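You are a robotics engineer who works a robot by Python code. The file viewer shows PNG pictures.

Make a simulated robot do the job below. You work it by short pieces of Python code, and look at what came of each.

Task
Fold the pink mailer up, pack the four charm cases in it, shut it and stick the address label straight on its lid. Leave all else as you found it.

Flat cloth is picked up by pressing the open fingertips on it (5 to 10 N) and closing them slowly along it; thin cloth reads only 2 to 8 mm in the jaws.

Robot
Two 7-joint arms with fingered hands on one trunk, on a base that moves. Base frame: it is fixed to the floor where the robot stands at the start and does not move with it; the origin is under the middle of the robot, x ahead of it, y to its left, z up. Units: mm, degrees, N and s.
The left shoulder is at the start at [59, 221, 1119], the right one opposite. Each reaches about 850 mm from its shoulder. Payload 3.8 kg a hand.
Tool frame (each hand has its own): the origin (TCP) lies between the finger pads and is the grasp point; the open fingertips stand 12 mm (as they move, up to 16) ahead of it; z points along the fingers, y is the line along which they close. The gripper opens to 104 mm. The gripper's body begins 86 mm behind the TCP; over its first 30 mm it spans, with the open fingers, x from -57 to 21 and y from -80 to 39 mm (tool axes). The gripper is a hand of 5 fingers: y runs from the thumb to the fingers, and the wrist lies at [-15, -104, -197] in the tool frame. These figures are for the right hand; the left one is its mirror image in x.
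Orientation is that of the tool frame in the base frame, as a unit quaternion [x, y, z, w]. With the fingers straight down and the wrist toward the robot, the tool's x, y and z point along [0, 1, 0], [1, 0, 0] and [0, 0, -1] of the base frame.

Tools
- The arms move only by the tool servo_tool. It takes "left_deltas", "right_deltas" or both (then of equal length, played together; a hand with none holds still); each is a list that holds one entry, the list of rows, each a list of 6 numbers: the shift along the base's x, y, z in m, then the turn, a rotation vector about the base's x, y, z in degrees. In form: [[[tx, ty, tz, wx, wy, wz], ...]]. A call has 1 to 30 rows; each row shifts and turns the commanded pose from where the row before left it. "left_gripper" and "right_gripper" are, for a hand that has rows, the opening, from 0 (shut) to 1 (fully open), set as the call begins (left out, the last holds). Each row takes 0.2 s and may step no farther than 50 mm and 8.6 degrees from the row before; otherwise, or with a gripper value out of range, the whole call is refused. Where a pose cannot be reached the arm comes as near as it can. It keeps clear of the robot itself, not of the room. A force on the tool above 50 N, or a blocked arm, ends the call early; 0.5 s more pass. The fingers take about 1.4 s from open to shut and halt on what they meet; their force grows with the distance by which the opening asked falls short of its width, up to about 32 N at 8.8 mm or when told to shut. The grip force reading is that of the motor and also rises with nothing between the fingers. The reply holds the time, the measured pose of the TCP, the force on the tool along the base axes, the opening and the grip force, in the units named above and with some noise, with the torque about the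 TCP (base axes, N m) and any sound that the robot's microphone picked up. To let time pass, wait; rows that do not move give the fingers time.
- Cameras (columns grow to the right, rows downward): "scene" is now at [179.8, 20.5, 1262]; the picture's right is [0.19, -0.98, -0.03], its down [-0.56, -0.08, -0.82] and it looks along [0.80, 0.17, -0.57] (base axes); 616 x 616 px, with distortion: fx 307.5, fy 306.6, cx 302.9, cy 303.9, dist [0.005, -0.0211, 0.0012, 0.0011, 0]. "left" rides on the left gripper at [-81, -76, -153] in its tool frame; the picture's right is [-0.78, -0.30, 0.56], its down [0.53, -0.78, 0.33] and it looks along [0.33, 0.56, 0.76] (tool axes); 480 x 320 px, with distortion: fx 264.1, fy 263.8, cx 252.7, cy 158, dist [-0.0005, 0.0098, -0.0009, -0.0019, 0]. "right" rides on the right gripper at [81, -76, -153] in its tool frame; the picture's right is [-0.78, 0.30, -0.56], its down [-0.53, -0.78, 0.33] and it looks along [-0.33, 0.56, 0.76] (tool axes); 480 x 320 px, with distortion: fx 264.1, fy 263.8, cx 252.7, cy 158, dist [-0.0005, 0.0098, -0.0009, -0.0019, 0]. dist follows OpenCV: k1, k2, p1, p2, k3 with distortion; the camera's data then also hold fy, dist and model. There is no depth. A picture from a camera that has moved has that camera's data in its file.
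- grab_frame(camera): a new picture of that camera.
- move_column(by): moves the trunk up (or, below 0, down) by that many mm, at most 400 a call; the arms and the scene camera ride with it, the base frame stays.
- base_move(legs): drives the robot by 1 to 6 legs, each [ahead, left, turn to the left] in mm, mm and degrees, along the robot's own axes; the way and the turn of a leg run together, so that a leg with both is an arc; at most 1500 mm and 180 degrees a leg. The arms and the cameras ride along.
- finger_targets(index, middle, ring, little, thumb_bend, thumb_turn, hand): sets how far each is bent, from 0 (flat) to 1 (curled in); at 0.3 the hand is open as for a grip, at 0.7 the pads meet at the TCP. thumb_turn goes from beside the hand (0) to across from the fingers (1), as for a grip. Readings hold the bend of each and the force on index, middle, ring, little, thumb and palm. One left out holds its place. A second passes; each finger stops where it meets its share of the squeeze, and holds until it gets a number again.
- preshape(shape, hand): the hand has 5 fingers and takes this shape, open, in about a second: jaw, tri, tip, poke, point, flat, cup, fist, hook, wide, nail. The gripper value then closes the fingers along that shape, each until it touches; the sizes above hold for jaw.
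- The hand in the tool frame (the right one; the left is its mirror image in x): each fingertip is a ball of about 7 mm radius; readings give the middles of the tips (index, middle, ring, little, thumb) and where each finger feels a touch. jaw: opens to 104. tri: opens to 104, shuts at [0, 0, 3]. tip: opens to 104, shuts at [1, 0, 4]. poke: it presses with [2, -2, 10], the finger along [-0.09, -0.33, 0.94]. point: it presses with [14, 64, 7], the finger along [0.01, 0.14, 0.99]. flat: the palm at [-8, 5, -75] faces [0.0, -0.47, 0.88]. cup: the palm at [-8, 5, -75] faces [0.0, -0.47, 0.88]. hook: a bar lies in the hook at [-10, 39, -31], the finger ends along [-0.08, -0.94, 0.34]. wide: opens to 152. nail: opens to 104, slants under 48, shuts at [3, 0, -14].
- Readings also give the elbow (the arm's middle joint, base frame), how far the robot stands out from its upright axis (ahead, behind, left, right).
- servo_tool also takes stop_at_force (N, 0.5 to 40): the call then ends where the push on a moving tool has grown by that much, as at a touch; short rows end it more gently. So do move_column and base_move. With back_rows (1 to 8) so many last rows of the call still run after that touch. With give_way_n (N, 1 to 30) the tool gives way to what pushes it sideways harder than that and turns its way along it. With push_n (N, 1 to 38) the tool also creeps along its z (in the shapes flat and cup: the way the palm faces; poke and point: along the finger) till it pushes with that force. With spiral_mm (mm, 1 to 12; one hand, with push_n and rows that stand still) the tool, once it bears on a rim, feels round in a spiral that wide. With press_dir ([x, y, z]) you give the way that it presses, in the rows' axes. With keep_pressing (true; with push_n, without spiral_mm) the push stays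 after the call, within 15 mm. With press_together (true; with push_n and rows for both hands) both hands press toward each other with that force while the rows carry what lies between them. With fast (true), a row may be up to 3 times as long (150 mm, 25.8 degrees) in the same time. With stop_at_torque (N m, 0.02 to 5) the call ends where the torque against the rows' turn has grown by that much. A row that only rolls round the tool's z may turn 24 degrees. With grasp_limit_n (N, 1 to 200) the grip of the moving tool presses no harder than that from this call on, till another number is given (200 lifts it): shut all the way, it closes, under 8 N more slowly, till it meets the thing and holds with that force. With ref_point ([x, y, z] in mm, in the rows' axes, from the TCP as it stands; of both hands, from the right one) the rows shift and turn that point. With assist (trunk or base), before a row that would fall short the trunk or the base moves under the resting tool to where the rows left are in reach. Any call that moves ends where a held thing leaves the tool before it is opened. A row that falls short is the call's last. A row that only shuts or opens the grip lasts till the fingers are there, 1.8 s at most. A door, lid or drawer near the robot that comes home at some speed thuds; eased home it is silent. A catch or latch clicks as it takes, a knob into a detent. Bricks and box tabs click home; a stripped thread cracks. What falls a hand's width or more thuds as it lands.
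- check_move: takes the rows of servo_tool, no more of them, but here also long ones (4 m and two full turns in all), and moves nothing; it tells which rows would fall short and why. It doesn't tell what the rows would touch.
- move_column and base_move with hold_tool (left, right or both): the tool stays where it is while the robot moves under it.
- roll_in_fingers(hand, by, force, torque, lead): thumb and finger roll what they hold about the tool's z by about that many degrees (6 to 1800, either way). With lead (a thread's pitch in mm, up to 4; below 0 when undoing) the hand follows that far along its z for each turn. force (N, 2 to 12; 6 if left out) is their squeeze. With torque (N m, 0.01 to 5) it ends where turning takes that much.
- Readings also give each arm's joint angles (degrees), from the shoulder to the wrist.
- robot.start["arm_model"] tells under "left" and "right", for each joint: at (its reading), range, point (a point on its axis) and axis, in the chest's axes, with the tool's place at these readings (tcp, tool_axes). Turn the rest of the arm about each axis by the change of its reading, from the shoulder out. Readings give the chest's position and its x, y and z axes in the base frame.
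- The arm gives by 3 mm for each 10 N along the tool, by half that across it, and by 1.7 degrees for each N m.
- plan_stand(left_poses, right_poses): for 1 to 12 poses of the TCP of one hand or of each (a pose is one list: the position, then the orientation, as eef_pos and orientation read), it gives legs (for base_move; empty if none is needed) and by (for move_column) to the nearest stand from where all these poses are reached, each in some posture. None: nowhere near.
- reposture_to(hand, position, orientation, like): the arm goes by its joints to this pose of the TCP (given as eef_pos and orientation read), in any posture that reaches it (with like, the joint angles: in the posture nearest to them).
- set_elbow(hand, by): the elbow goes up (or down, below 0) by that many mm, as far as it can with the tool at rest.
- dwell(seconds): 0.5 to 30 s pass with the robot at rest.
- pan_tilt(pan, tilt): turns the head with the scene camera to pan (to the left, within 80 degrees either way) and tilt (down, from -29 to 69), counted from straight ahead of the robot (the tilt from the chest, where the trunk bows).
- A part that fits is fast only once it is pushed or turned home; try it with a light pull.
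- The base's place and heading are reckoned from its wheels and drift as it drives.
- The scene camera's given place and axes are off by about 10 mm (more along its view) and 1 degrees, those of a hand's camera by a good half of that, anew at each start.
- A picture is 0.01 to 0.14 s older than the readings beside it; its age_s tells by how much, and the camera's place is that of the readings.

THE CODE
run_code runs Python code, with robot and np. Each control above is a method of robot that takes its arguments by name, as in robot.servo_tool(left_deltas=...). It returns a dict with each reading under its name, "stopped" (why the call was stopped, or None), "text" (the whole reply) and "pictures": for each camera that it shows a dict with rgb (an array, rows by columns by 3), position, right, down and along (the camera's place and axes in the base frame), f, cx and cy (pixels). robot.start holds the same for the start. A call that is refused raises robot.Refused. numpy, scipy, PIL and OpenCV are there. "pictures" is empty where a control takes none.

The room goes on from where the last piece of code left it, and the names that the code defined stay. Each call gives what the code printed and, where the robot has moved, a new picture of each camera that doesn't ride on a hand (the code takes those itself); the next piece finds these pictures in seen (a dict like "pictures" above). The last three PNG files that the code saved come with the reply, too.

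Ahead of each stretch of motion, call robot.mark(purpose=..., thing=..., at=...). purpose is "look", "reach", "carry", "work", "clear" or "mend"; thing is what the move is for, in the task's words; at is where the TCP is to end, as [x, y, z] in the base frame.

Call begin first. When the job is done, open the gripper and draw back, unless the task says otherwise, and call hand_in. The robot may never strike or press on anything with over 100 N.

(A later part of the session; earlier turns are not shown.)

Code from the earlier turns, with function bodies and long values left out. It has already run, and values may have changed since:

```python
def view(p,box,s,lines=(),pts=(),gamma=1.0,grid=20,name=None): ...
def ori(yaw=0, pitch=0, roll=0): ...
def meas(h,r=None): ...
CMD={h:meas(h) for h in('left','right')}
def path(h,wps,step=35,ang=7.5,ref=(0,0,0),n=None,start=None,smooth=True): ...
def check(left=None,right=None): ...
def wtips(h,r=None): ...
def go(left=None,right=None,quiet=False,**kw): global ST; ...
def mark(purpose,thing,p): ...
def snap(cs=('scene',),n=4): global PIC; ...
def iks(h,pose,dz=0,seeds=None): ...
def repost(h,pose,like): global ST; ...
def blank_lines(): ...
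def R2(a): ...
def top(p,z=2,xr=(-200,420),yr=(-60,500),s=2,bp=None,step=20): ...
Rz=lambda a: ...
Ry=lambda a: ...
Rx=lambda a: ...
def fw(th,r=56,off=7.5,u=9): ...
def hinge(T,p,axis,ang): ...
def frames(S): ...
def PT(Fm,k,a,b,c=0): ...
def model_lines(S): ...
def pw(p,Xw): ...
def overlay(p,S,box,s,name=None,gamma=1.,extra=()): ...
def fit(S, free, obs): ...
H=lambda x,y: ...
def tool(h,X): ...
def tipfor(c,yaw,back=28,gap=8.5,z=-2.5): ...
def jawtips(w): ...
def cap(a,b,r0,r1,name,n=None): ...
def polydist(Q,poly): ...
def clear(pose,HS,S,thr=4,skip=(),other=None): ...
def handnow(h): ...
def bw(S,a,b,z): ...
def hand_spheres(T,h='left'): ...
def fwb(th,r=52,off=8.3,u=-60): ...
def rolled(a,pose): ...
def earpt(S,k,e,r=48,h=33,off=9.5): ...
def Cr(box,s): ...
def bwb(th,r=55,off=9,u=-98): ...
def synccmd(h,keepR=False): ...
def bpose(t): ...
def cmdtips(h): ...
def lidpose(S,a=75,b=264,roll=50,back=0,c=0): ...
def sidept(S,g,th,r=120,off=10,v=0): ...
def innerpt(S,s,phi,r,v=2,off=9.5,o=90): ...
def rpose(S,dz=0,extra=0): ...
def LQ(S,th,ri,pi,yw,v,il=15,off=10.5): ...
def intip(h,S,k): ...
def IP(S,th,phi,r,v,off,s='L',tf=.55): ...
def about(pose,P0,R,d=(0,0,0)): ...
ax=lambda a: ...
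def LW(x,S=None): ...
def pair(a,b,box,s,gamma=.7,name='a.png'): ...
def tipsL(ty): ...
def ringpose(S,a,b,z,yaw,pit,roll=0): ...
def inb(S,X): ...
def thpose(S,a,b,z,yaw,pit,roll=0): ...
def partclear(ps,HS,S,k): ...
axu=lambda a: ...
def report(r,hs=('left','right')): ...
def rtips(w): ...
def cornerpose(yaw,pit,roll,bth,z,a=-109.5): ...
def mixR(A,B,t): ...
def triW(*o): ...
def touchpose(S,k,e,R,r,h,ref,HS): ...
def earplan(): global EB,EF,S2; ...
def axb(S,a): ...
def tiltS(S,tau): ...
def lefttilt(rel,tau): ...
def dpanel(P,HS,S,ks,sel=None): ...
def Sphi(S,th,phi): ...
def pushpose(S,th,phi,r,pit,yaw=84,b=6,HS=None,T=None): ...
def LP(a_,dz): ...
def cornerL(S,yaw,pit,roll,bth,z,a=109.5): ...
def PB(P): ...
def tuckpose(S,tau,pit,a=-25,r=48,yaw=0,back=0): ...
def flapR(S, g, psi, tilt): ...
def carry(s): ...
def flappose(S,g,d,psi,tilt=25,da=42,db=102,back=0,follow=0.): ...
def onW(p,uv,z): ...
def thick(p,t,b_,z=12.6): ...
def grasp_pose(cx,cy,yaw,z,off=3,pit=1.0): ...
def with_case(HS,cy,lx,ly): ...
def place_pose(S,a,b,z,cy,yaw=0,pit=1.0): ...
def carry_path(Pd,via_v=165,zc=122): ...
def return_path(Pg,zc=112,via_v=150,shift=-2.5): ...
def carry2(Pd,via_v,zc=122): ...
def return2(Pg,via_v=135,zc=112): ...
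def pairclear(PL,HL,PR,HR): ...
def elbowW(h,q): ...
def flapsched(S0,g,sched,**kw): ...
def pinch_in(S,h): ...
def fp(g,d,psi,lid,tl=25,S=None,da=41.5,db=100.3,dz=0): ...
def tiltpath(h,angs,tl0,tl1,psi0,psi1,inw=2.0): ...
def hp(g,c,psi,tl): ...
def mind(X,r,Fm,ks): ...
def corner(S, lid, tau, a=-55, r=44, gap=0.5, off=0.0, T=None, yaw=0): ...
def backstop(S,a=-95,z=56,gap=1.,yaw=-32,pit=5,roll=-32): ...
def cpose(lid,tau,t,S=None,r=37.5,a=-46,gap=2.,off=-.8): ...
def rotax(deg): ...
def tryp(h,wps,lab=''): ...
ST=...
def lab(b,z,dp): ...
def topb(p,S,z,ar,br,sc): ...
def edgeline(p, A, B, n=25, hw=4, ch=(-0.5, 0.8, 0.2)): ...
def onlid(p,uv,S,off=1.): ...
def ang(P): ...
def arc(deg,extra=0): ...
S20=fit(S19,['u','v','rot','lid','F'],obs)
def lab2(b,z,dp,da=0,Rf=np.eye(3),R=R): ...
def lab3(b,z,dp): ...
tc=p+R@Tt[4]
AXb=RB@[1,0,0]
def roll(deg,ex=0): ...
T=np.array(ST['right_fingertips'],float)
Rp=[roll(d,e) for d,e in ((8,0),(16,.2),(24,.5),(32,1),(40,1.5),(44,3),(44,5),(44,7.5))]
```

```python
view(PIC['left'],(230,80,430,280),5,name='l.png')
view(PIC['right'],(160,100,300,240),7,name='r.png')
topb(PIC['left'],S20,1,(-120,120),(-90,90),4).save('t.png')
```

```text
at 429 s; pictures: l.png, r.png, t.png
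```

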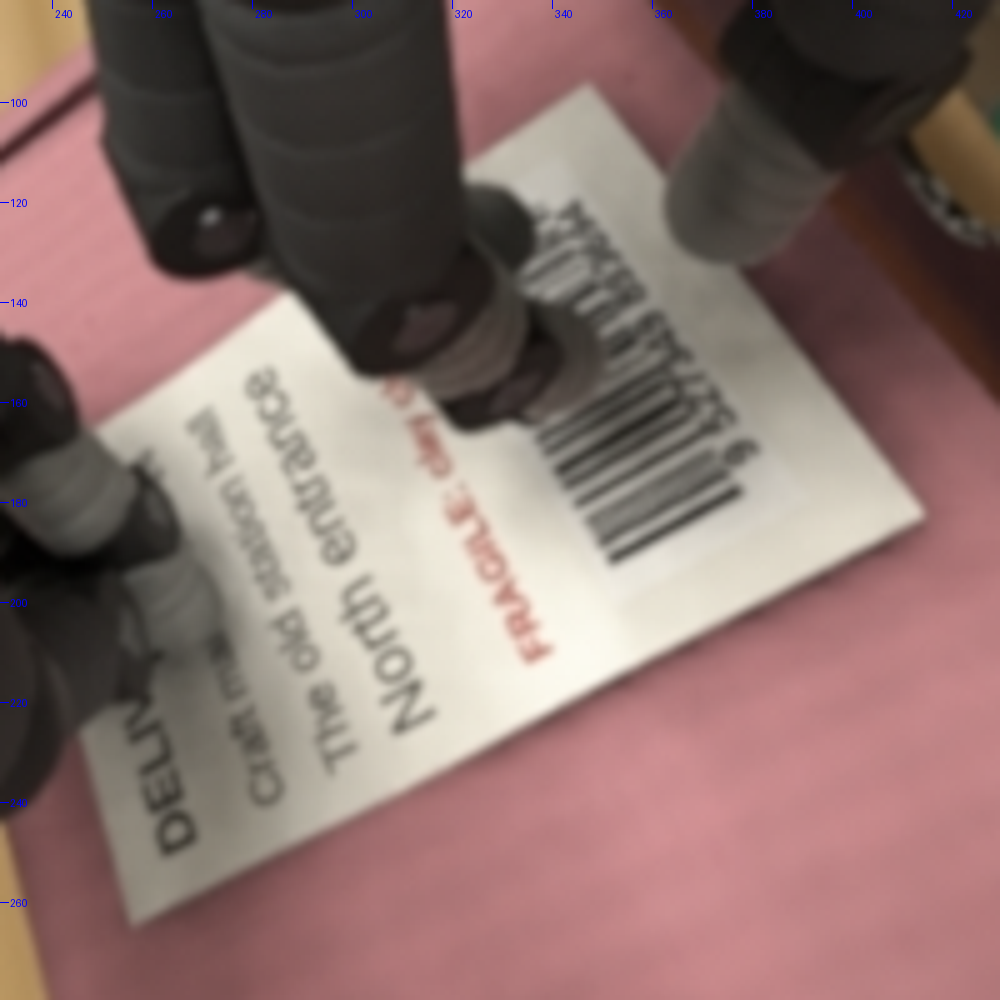

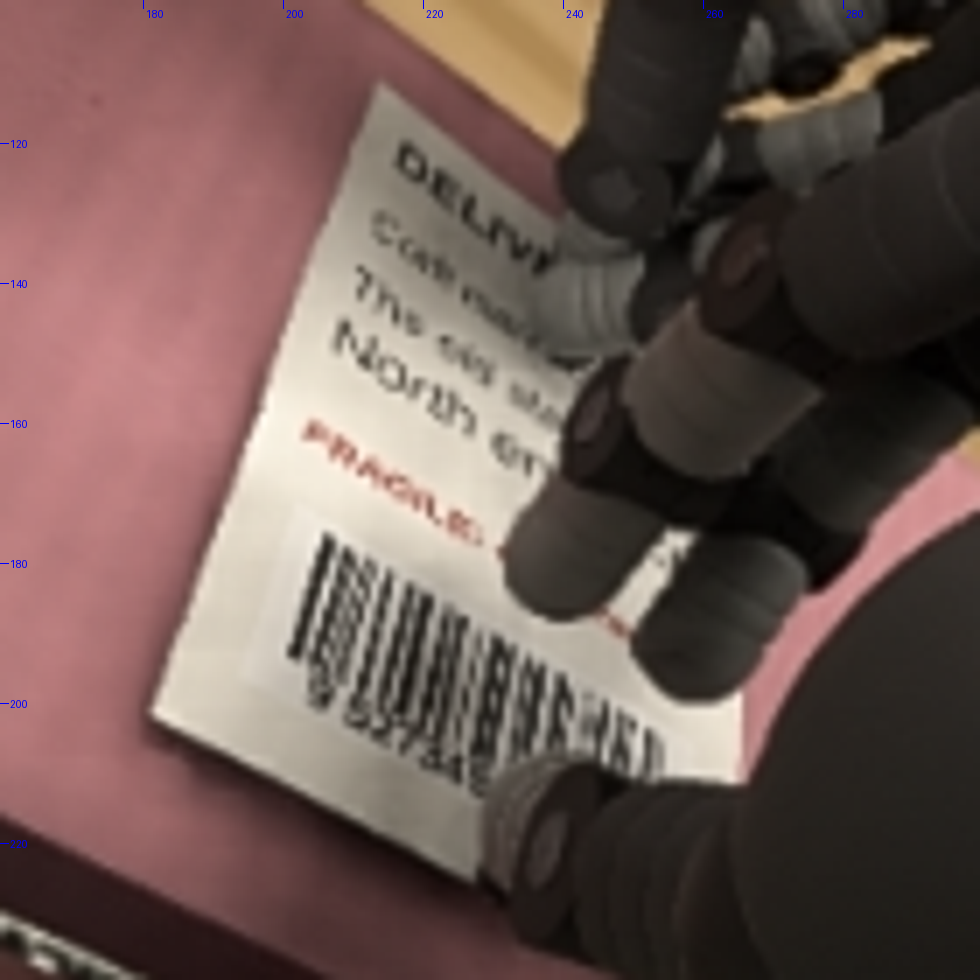

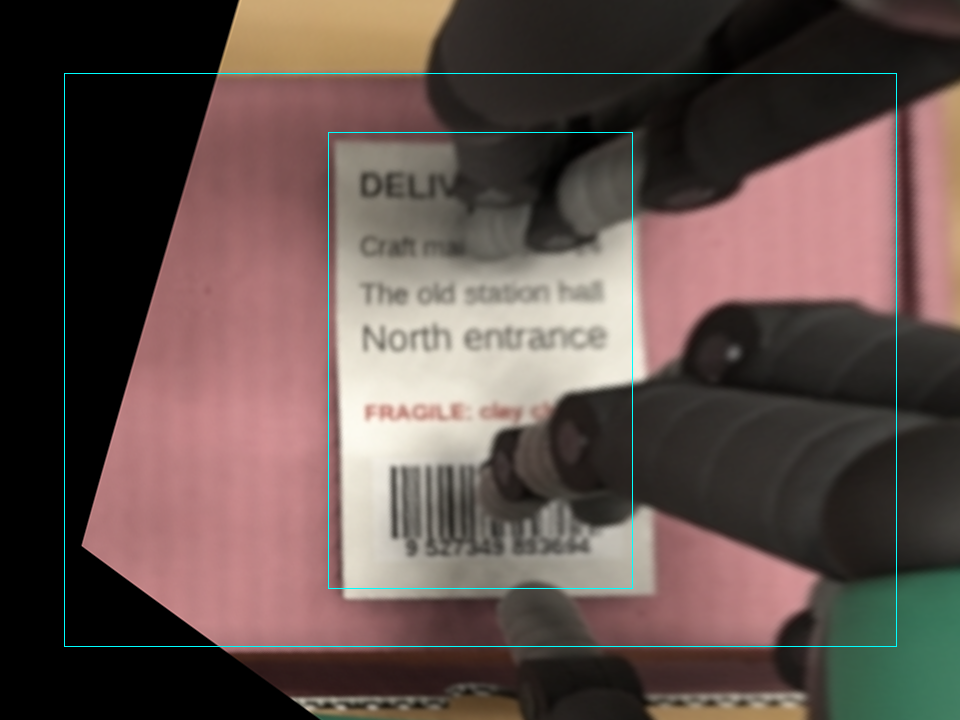

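```python
HL=handnow('left');HR=handnow('right')
PL=meas('left')
print('now',pairclear(PL,HL,meas('right'),HR))
print(np.array(ST['right_fingertips']), np.array(ST['left_fingertips']))
for pit in (0,4,8,12,17):
    for b in (-34,-30):
        PR=(bw(S20,0,b,78),ori(S20['rot'],pit,0))
        print(pit,b,pairclear(PL,HL,PR,HR))
print(bw(S20,0,-34,78), inb(S20,bw(S20,0,-34,78)))
```

```text
now (25.6, 'index', 'middle')
[[  9.   12.6   4.3]
 [ -8.7  13.8   4.7]
 [-24.7  -7.  -55.5]
 [-35.8  -7.3 -62.1]
 [  0.5 -13.8   3.5]] [[ -6.   -0.4   3. ]
 [ 11.8   2.4   2.6]
 [ 27.1   4.    0.4]
 [ 41.5   6.2 -11.9]
 [  2.9   3.4   0.6]]
0 -34 (7.7, 'index', 'middle')
0 -30 (4.0, 'index', 'middle')
4 -34 (9.9, 'index', 'middle')
4 -30 (6.3, 'index', 'middle')
8 -34 (12.1, 'index', 'middle')
8 -30 (8.6, 'index', 'middle')
12 -34 (14.3, 'index', 'middle')
12 -30 (10.7, 'index', 'middle')
17 -34 (17.1, 'index', 'middle')
17 -30 (13.4, 'index', 'middle')
[299.40074628  71.04513625  78.        ] [[-1.70150442e-14 -3.40000000e+01  7.65000000e+01]]
at 429 s; pictures: none, as the robot has not moved
```

```python
Pn=(bw(S20,0,-35,86),ori(S20['rot'],10,0))
mark('work','address label',bw(S20,0,-35,80))
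rp=path('right',[(bw(S20,0,-35,95),ori(S20['rot'],12,0)),Pn],step=5,ang=4)
print(len(rp))
r=go(right=rp,right_gripper=0,grasp_limit_n=12,stop_at_force=4)
print(inb(S20,wtips('right')).round(1))
if not r['stopped']:
    r=go(right=[CMD['right']]*10,push_n=9,press_dir=[0,0,-1])
    print(inb(S20,wtips('right')).round(1))
report(ST,['left'])
snap(('scene','left','right'),4)
view(PIC['left'],(230,80,430,280),5,name='l.png')
view(PIC['right'],(0,0,480,320),2,name='r.png')
topb(PIC['left'],S20,1,(-120,120),(-90,90),4).save('t.png')
```

```text
4
  NEW {'left_still pressing with': 10}
t 430.4 stopped: None
  > right joints allow a turn about the tool's z of: [20.0, -180.0]
right W [299.6  69.8  86.8] err [ 0.1 -0.2  0.8] [0.2 0.1 0.1] F [-0.4  0.2 -0.1] w 0.1 ff [0.1, 0.0, 0.0, 0.0, 0.0, 0.0] q [ 12  -2 -61  99 -29 -79  56]
[[-8.700e+00 -3.250e+01  8.150e+01]
 [ 9.200e+00 -3.030e+01  8.320e+01]
 [ 2.430e+01 -5.220e+01  1.442e+02]
 [ 3.640e+01 -5.390e+01  1.504e+02]
 [ 1.000e-01 -3.850e+01  8.250e+01]]
  NEW {'left_still pressing with': 10}
t 432.5 stopped: None
  > left_mean force: [0.11, 0.35, 9.31]
  > right_mean force: [-1.38, -1.16, 6.89]
  > right_touch: [-, -, -, -, [1.8, -2.1, 6.3]]
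  > right joints allow a turn about the tool's z of: [20.0, -180.0]
right W [300.1  70.5  79.8] err [ 0.6  0.4 -6.2] [ 0.   0.1 -0. ] F [ 1.8 -2.2  8.9] w 0.1 ff [0.0, 0.1, 0.0, 0.0, 20.6, 0.1] q [ 12  -2 -61  98 -30 -78  57]
[[ -8.5 -31.3  74.9]
 [  9.8 -29.7  76.2]
 [ 25.4 -49.7 142.2]
 [ 38.1 -52.2 145.7]
 [  2.1 -37.2  77.6]]
  NEW {'left_still pressing with': 10}
t 432.5 stopped: None
  > left_mean force: [0.11, 0.35, 9.31]
  > right_mean force: [-1.38, -1.16, 6.89]
  > right_touch: [-, -, -, -, [1.8, -2.1, 6.3]]
  > right joints allow a turn about the tool's z of: [20.0, -180.0]
left W [291.6 142.2  81.2] err [ 1.4 -1.4 -7.8] [ 0.5 -0.   0. ] F [-0.5  0.9  8.2] w 0.1 ff [0.0, 0.0, 0.1, 0.0, 0.1, 0.1] q [ 41  45 -56  89 -91  62 122]
at 433 s; pictures: scene, l.png, r.png, t.png
```

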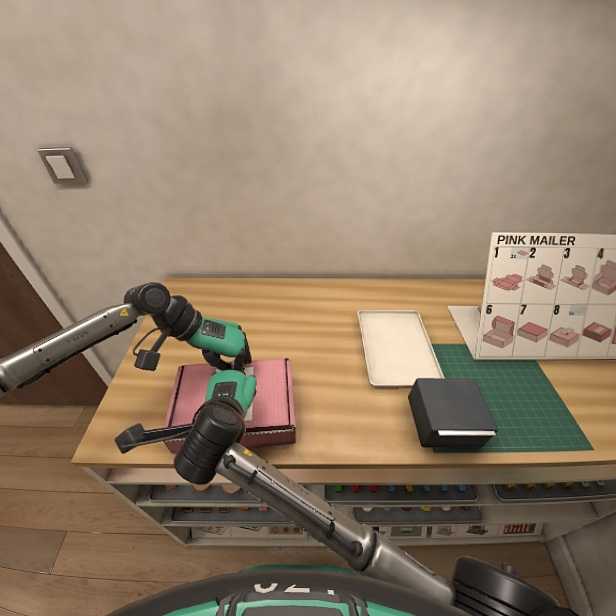

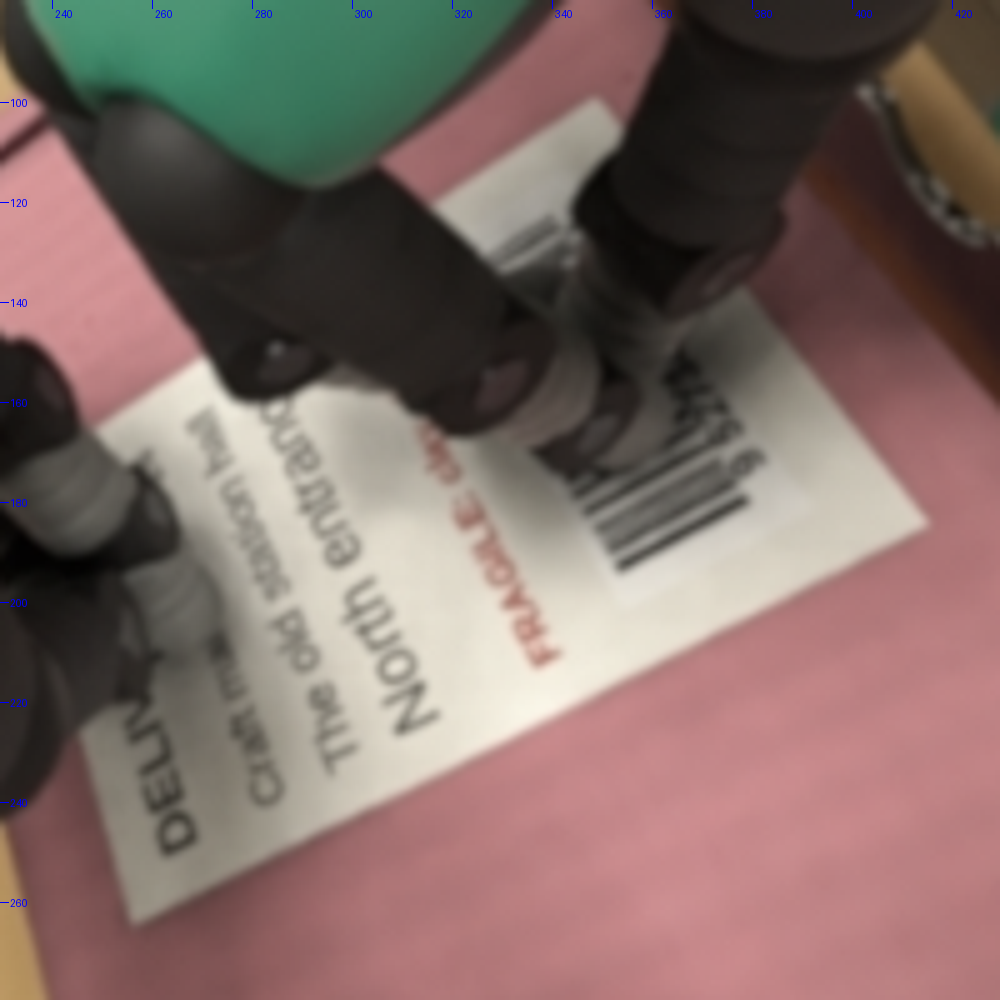

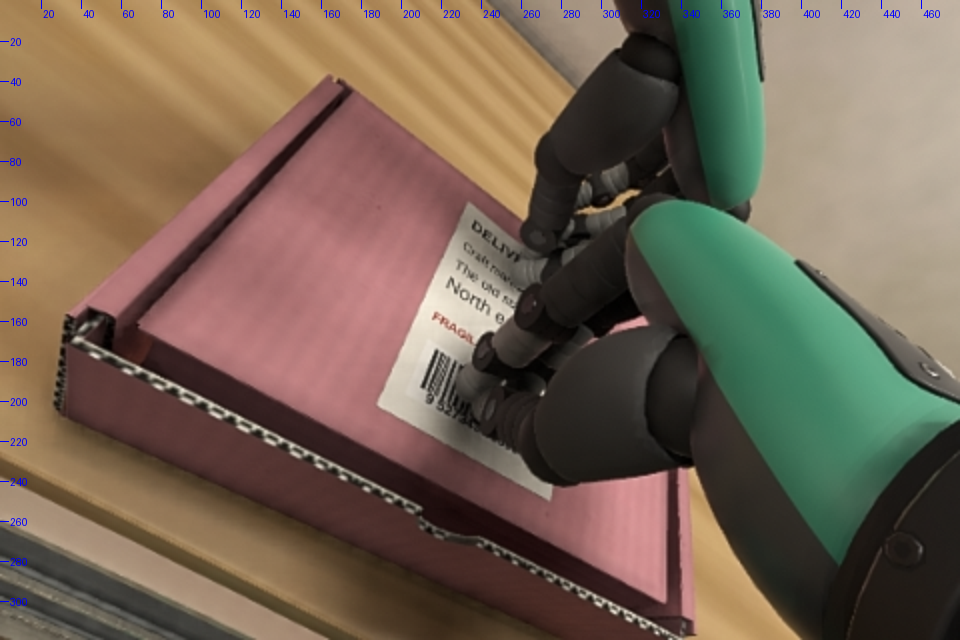

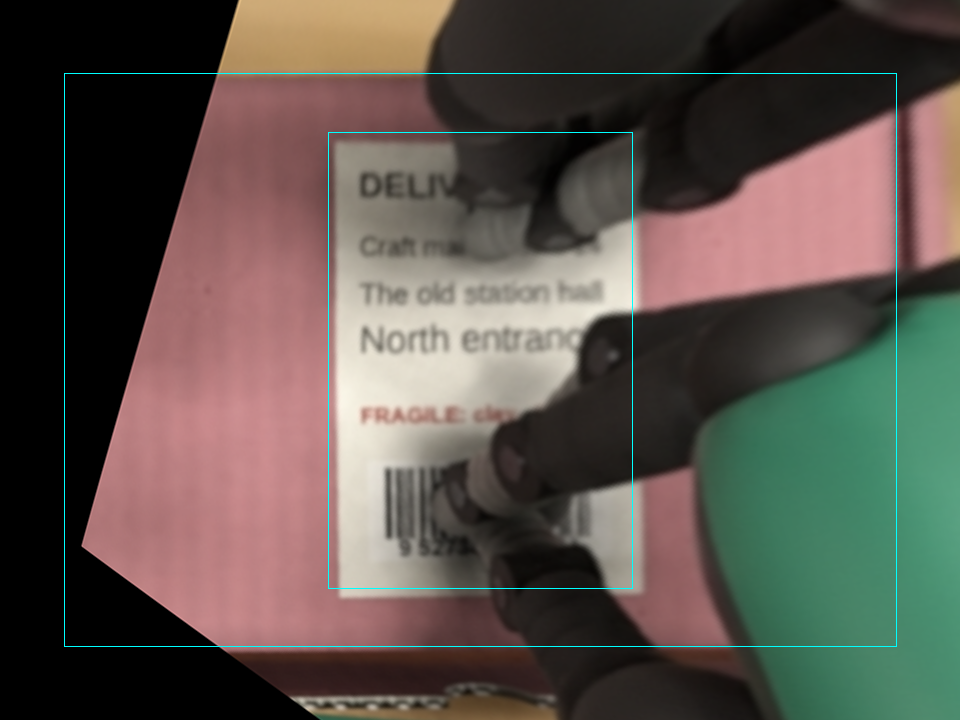

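```python
synccmd('right',True);synccmd('left',True)
print(CMD['right'][0],CMD['left'][0])
RA=path('right',[(bw(S20,0,-36,92),ori(S20['rot'],10,0)),(bw(S20,6,-52,118),ori(S20['rot'],12,0)),(bw(S20,30,-78,148),ori(S20['rot']+3,16,0))],step=[10,22,30])
print(len(RA));check(right=RA)
Rpark=(np.array([520,10,220.]),ori(15,30,0))
RBp=path('right',[Rpark],start=RA[-1],step=35)
print(len(RBp));c=check(right=RA+RBp)
HL=handnow('left');HRo=hand_spheres(jawtips(104),'right')
for P in RA: print(pairclear(meas('left'),HL,P,handnow('right')), pairclear(meas('left'),HL,P,HRo))
Lmid=(bw(S20,0,4+2,88),CMD['left'][1])
print(inb(S20,meas('left')[0]), inb(S20,wtips('left')).round(1))
for P in RBp: print(pairclear(Lmid,HL,P,HRo))
```

```text
right cmd-meas [-0.4 -0.6 -4.7] resid 0.8
left cmd-meas [-1.4  1.  -4. ] resid 0.6
[299.71375751  69.8395756   75.14867785] [290.13214047 143.19024403  77.16582512]
5
CHECK every row is in reach
right fingertips at the last pose, as now bent (base frame): [[493.0, 271.0, 995.0], [499.0, 253.0, 996.0], [477.0, 231.0, 1059.0], [478.0, 219.0, 1064.0], [491.0, 259.0, 997.0]]
6
CHECK right hand would fall short: row 9, 10, 11 (row 9: joint 4 at its end (1 is at the shoulder); short by 6.0 mm and 0.0 degrees; the last pose is in reach with the trunk moved by -400.0 mm; with assist the robot looks for a place from which the rows are in reach)
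right fingertips at the last pose, as now bent (base frame): [[497.0, 83.0, 1068.0], [504.0, 67.0, 1070.0], [472.0, 36.0, 1124.0], [474.0, 24.0, 1128.0], [495.0, 72.0, 1068.0]]
(19.5, 'index', 'middle') (-8.7, 'index', 'middletip')
(20.0, 'palm', 'middle') (-7.8, 'index', 'ring')
(26.6, 'palm', 'middle') (-2.0, 'palm', 'middle')
(38.4, 'palm', 'middle') (7.2, 'palm', 'middle')
(61.5, 'palm', 'middle') (26.9, 'palm', 'indextip')
[[-1.6880792 37.5305268 79.7      ]] [[-2.  31.5 76.7]
 [ 0.7 49.4 77.2]
 [ 2.2 64.7 79.5]
 [ 4.2 79.  91.9]
 [ 1.7 40.5 79.1]]
(18.4, 'palm', 'indextip')
(49.9, 'palm', 'indextip')
(82.9, 'palm', 'indextip')
(116.2, 'palm', 'indextip')
(149.8, 'palm', 'indextip')
(183.4, 'palm', 'indextip')
at 433 s; pictures: scene
```

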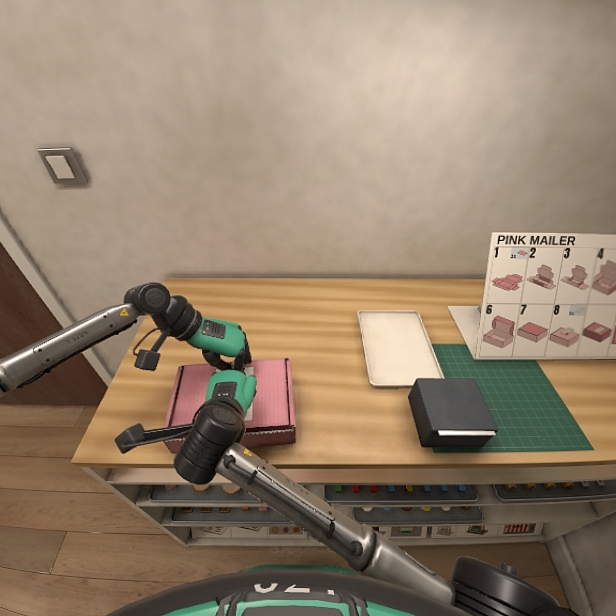

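```python
Rpark=(np.array([520,95,200.]),ori(15,20,0))
RA=path('right',[(bw(S20,0,-36,92),ori(S20['rot'],10,0)),(bw(S20,10,-50,116),ori(S20['rot'],12,0)),(bw(S20,50,-64,142),ori(S20['rot']+3,14,0))],step=[10,22,30])
RBp=path('right',[(np.array([440,55,175.]),ori(12,18,0)),Rpark],start=RA[-1],step=30)
print(len(RA),len(RBp));c=check(right=RA+RBp)
L0=CMD['left'];l0=inb(S20,L0[0])[0]
LH=path('left',[(bw(S20,l0[0]+.5,l0[1]-1,89),L0[1]),(bw(S20,-1,20,95),L0[1]),(bw(S20,-1,2,89),L0[1]),(bw(S20,-1,1,84.5),L0[1])],n=len(RBp),step=[8,16,16,5])
print(len(LH));c=check(left=LH)
for P in RA: print(pairclear(meas('left'),HL,P,handnow('right')))
for P,Q in zip(RBp,LH): print(pairclear(Q,HL,P,HRo), inb(S20,Q[0]).round(1))
```

```text
5 7
CHECK every row is in reach
right fingertips at the last pose, as now bent (base frame): [[581.0, 94.0, 1047.0], [589.0, 77.0, 1049.0], [566.0, 51.0, 1110.0], [568.0, 38.0, 1114.0], [580.0, 82.0, 1048.0]]
7
CHECK every row is in reach
left fingertips at the last pose, as now bent (base frame): [[557.0, 306.0, 931.0], [575.0, 307.0, 931.0], [590.0, 310.0, 934.0], [605.0, 311.0, 946.0], [566.0, 305.0, 934.0]]
(19.5, 'index', 'middle')
(20.0, 'palm', 'middle')
(26.4, 'palm', 'middle')
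(34.3, 'palm', 'middle')
(53.5, 'palm', 'middle')
(38.0, 'index', 'indextip') [[-2.9 38.5 81.7]]
(58.2, 'index', 'indextip') [[-2.6 37.8 86.7]]
(77.3, 'index', 'indextip') [[-1.8 31.4 91.2]]
(97.4, 'middle', 'indextip') [[-1.  19.  93.5]]
(119.2, 'middle', 'indextip') [[-1.   6.4 90.2]]
(144.3, 'middle', 'indextip') [[-1.   1.6 86.3]]
(170.1, 'middle', 'indextip') [[-1.  1. 83.]]
at 433 s; pictures: scene
```

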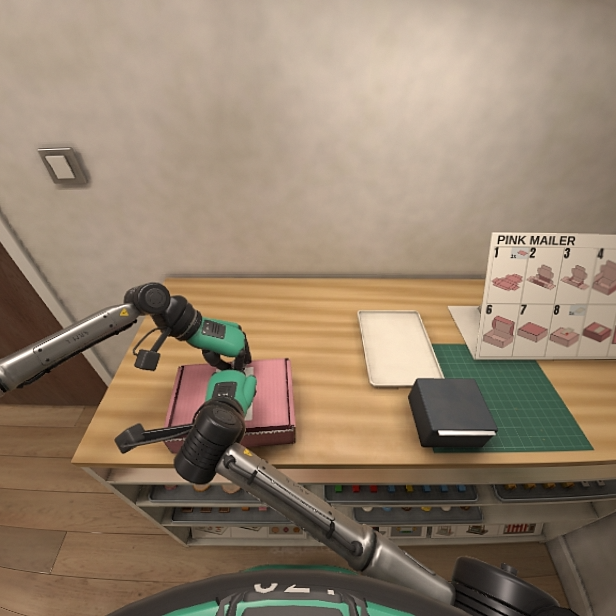

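```python
mark('clear','address label',Rpark[0])
r=go(right=RA,right_gripper=0.0)
report(ST,['left'])
snap(('scene','left','right'),4)
view(PIC['left'],(230,80,430,280),5,name='l.png')
view(PIC['right'],(0,0,480,320),2,name='r.png')
topb(PIC['left'],S20,1,(-120,120),(-90,90),4).save('t.png')
```

```text
NEW {'left_still pressing with': 10}
t 434.1 stopped: None
  > right joints allow a turn about the tool's z of: [40.0, -270.0]
right W [351.   43.9 141.7] err [-0.8 -1.6 -0.3] [ 0.  -0.2 -0. ] F [-0.3  0.5 -1.3] w 0.1 ff [0.0, 0.0, 0.1, 0.0, 0.0, 0.1] q [ 12  10 -63 119 -27 -86  53]
  NEW {'left_still pressing with': 10}
t 434.1 stopped: None
  > right joints allow a turn about the tool's z of: [40.0, -270.0]
left W [291.5 142.3  81.1] err [ 1.4 -0.9  3.9] [ 0.3 -0.1  0. ] F [ 0.2 -1.4 10.4] w 0.1 ff [0.0, 0.0, 0.1, 0.0, 0.0, 0.0] q [ 41  45 -56  90 -91  62 122]
at 434 s; pictures: scene, l.png, r.png, t.png
```

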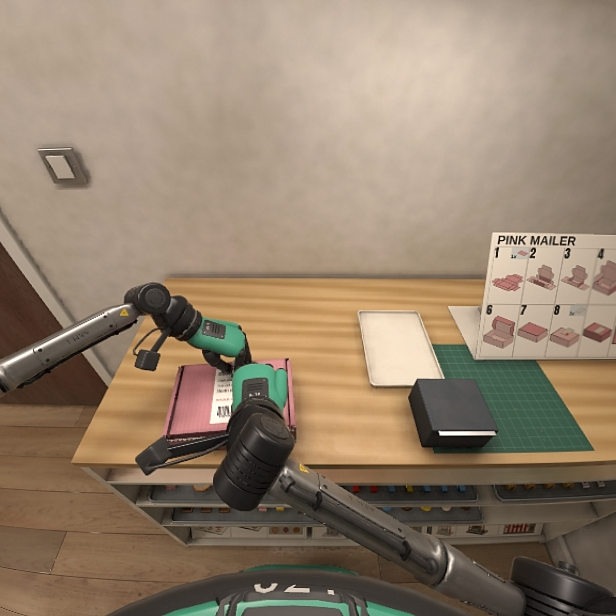

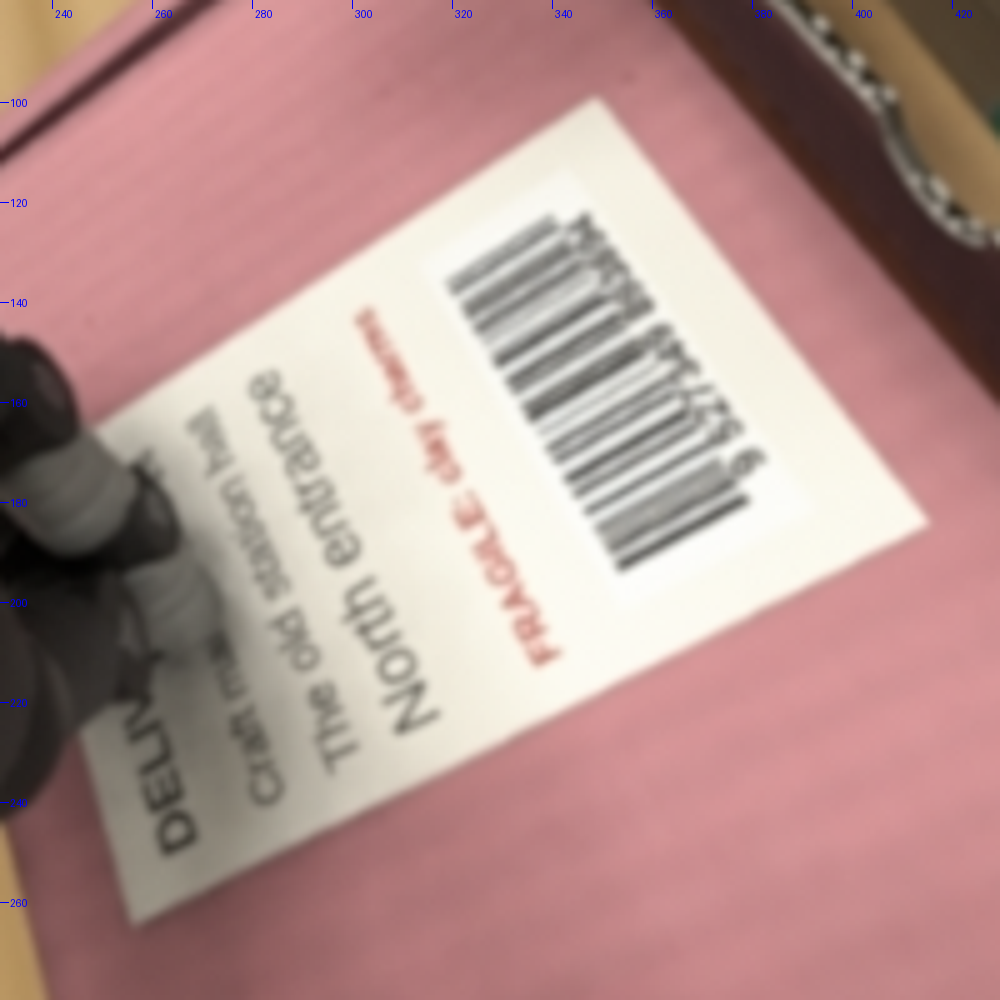

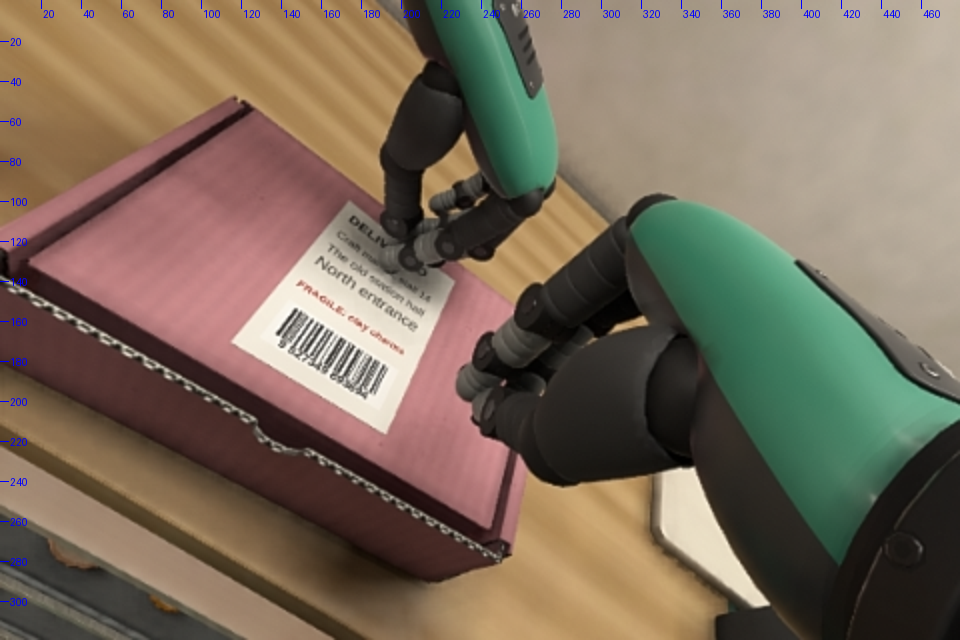

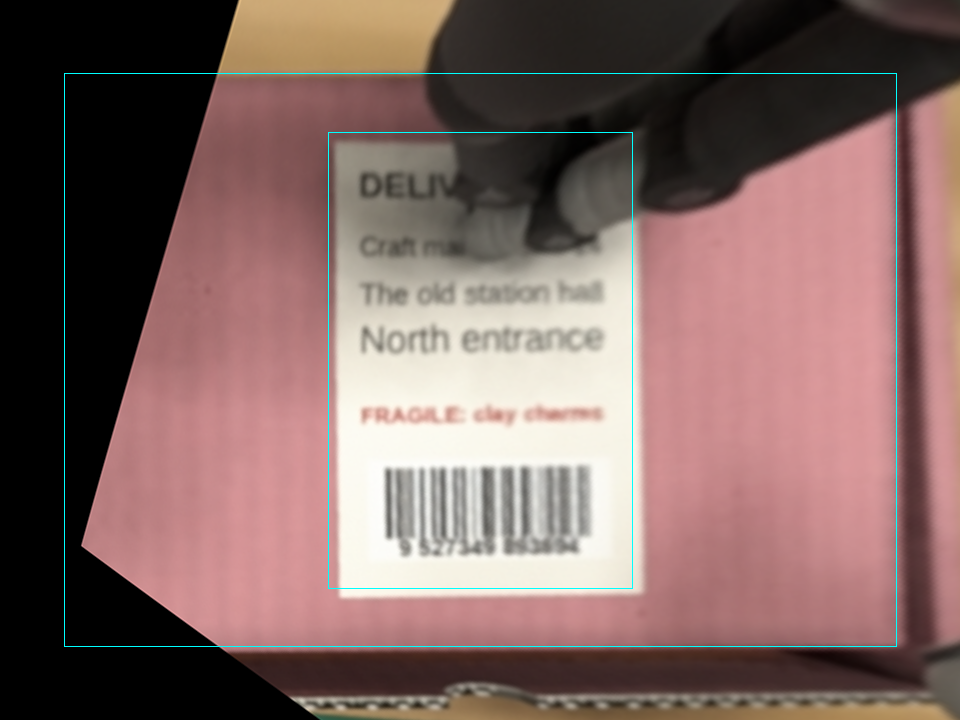

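```python
synccmd('left',True)
LH=path('left',[(bw(S20,l0[0]+.5,l0[1]-1,89),L0[1]),(bw(S20,-1,20,95),L0[1]),(bw(S20,-1,2,89),L0[1]),(bw(S20,-1,1,84.5),L0[1])],n=len(RBp),step=[8,16,16,5])
mark('work','address label',bw(S20,-1,1,80))
r=go(left=LH,right=RBp,left_gripper=0.0,right_gripper=1.0)
if not r['stopped']:
    r=go(left=[CMD['left']]*12,push_n=10,press_dir=[0,0,-1])
    print(inb(S20,wtips('left')).round(1))
snap(('scene','left','right'),4)
view(PIC['left'],(0,0,480,320),2,name='l.png')
view(PIC['scene'],(140,320,340,480),5,name='s.png')
topb(PIC['left'],S20,1,(-120,120),(-90,90),4).save('t.png')
```

```text
left cmd-meas [-1.4  0.9 -3.9] resid 0.6
t 436.7 stopped: None
  > left joints allow a turn about the tool's z of: [330.0, -30.0]
  > right joints allow a turn about the tool's z of: [90.0, -260.0]
left W [295.2 104.1  84.3] err [-0.2 -1.7 -0.2] [-0.1  0.1 -0.1] F [-0.1  0.3  0.1] w 0.1 ff [0.1, 0.0, 0.0, 0.0, 0.0, 0.0] q [ 38  50 -57  99 -93  60 127]
right W [518.9  95.1 198.3] err [-1.1  0.1 -1.7] [ 0.2  0.1 -0. ] F [ 0.1 -0.1  0.4] w 98.2 ff [0.0, 0.0, 0.1, 0.0, 0.0, 0.1] q [  8  46 -39 139   2 -66  48]
t 439.2 stopped: None
  > left_mean force: [-1.18, 0.38, 9.02]
  > right_mean force: [-0.06, 0.16, -0.02]
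  > left joints allow a turn about the tool's z of: [330.0, -30.0]
left W [298.  106.3  80.7] err [ 2.6  0.5 -3.8] [ 0.3 -0.2  0. ] F [-1.3 -1.1  9.9] w 0.1 ff [0.1, 0.0, 0.0, 0.1, 0.1, 0.0] q [ 38  50 -57  99 -93  59 126]
[[ 1.3 -4.7 76.2]
 [ 4.3 12.4 76.1]
 [ 5.5 28.4 78.9]
 [ 7.5 42.8 91.3]
 [ 5.   4.2 78.6]]
at 439 s; pictures: scene, l.png, s.png, t.png
```

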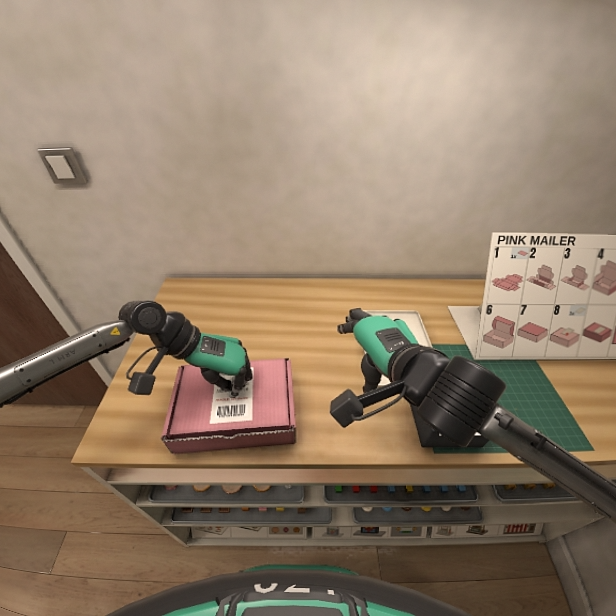

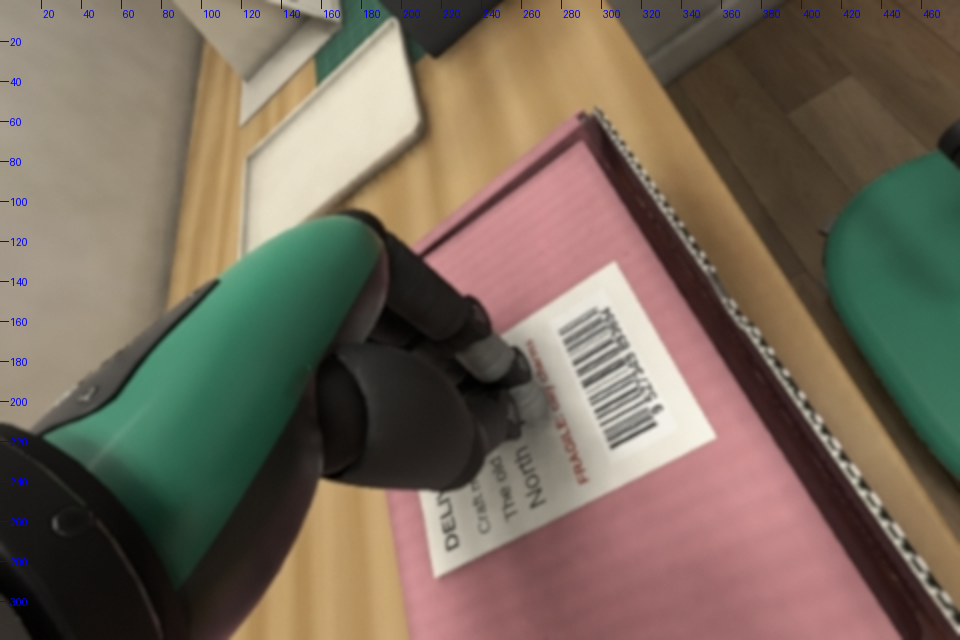

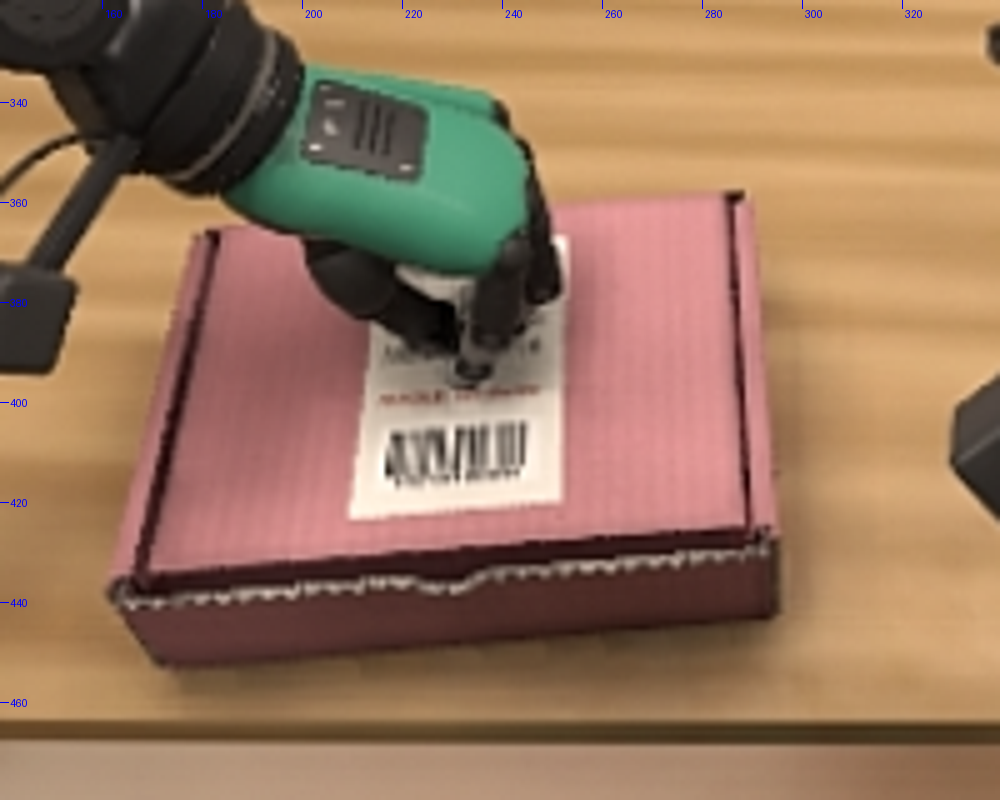

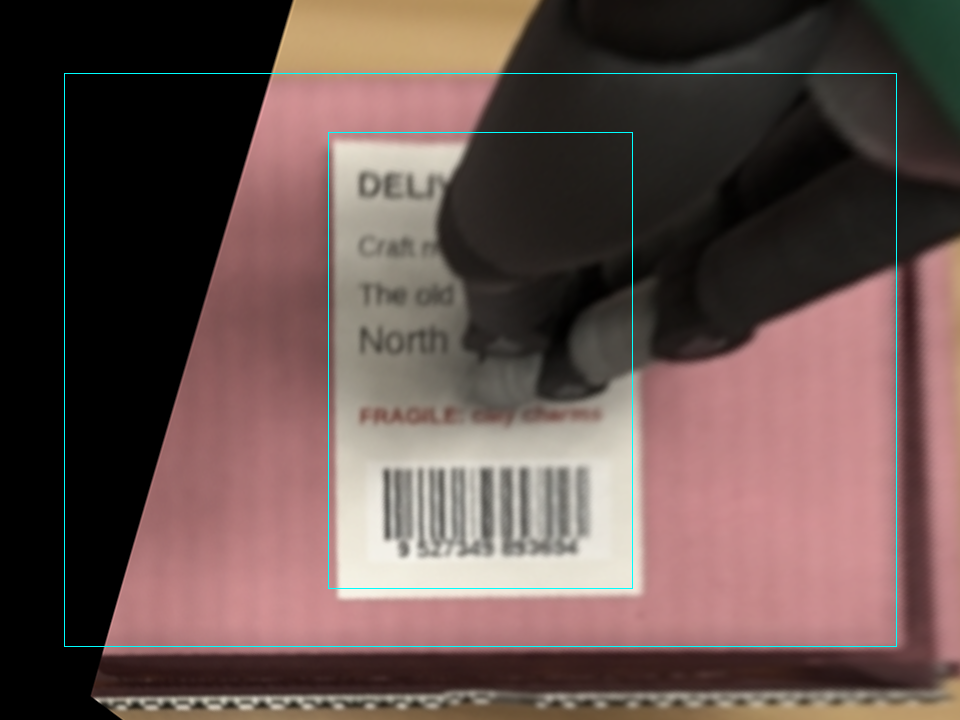

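```python
synccmd('left',True);RL=CMD['left'][1];print(inb(S20,CMD['left'][0]),CMD['left'][0])
def dab(a0,b0,a1,b1):
    zc=80.7+(b1-1)*0.011
    q=lambda t,z:(bw(S20,a0+(a1-a0)*t,b0+(b1-b0)*t,z),RL)
    return [q(0,86),q(.18,92),q(.6,93),q(.93,90),q(1,84),q(1,zc-3.8),q(1,zc-3.8)]
cs=[(-1,1),(23,39),(23,-36),(-27,-36),(-27,39)]
D=sum([dab(*cs[i],*cs[i+1]) for i in range(4)],[])
print(len(D));c=check(left=D)
Lpark=(np.array([170,110,230.]),ori(S20['rot']-70,10,0))
LO1=path('left',[(bw(S20,-27,39,92),RL),(bw(S20,-34,38,120),RL)],start=D[-1],step=[9,22])
LO2=path('left',[(bw(S20,-60,34,165),ori(S20['rot']-84,3,0)),Lpark],start=LO1[-1],step=32)
print(len(LO1),len(LO2))
c=check(left=[D[-1]]+LO1+LO2)
HL=handnow('left')
for P in D[5::7]: print(inb(S20,P[0]+np.array(ST['left_fingertips'])@P[1].T).round(0).tolist(), pairclear(P,HL,meas('right'),handnow('right')))
```

```text
left cmd-meas [-2.1 -0.3 -4.4] resid 0.6
[[-0.47032411  1.18615199 74.78525872]] [295.90846875 106.06071127  76.28525872]
28
CHECK every row is in reach
left fingertips at the last pose, as now bent (base frame): [[588.0, 340.0, 924.0], [607.0, 341.0, 924.0], [621.0, 343.0, 927.0], [636.0, 345.0, 939.0], [598.0, 339.0, 927.0]]
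3 5
CHECK every row is in reach
left fingertips at the last pose, as now bent (base frame): [[546.0, 429.0, 1076.0], [563.0, 436.0, 1077.0], [576.0, 444.0, 1080.0], [588.0, 452.0, 1092.0], [555.0, 432.0, 1080.0]]
[[23.0, 33.0, 73.0], [26.0, 50.0, 73.0], [27.0, 66.0, 75.0], [29.0, 81.0, 88.0], [26.0, 42.0, 75.0]] (148.2, 'middle', 'indextip')
[[23.0, -42.0, 72.0], [26.0, -25.0, 72.0], [27.0, -9.0, 75.0], [29.0, 6.0, 87.0], [26.0, -33.0, 74.0]] (152.8, 'ring', 'indextip')
[[-27.0, -42.0, 72.0], [-24.0, -25.0, 72.0], [-23.0, -9.0, 75.0], [-21.0, 6.0, 87.0], [-24.0, -33.0, 74.0]] (199.1, 'ring', 'indextip')
[[-27.0, 33.0, 73.0], [-24.0, 50.0, 73.0], [-23.0, 66.0, 75.0], [-21.0, 81.0, 88.0], [-24.0, 42.0, 75.0]] (194.5, 'middle', 'indextip')
at 439 s; pictures: scene
```

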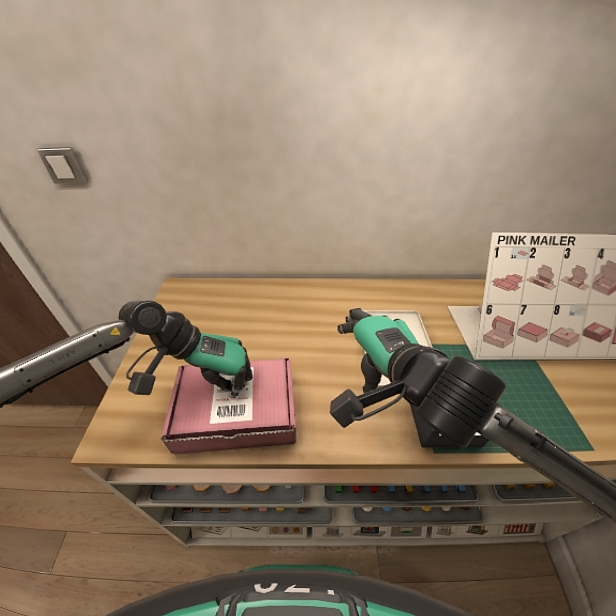

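```python
mark('work','address label',D[-1][0])
r=go(left=D[:14],left_gripper=0.0)
if not r['stopped']:
    r=go(left=D[14:])
snap(('scene','left','right'),4)
view(PIC['scene'],(140,320,340,480),5,name='s.png')
topb(PIC['left'],S20,1,(-120,120),(-90,90),4).save('t.png')
```

```text
t 442.2 stopped: None
  > left joints allow a turn about the tool's z of: [330.0, -50.0]
left W [323.8  70.5  79.8] err [ 1.3 -0.5  3.3] [ 0.2 -0.1  0. ] F [-0.2 -1.5  8.7] w 0.1 ff [0.1, 0.1, 0.1, 0.1, 0.0, 0.0] q [ 35  51 -59 107 -98  56 134]
t 445.2 stopped: None
  > left joints allow a turn about the tool's z of: [320.0, -60.0]
left W [269.6 140.7  81.9] err [ 3.4 -0.8  4.6] [ 0.5 -0.1  0. ] F [ 0.1 -1.2 10.5] w 0.1 ff [0.0, 0.0, 0.0, 0.0, 0.1, 0.0] q [ 40  48 -55  90 -89  63 119]
at 445 s; pictures: scene, s.png, t.png
```

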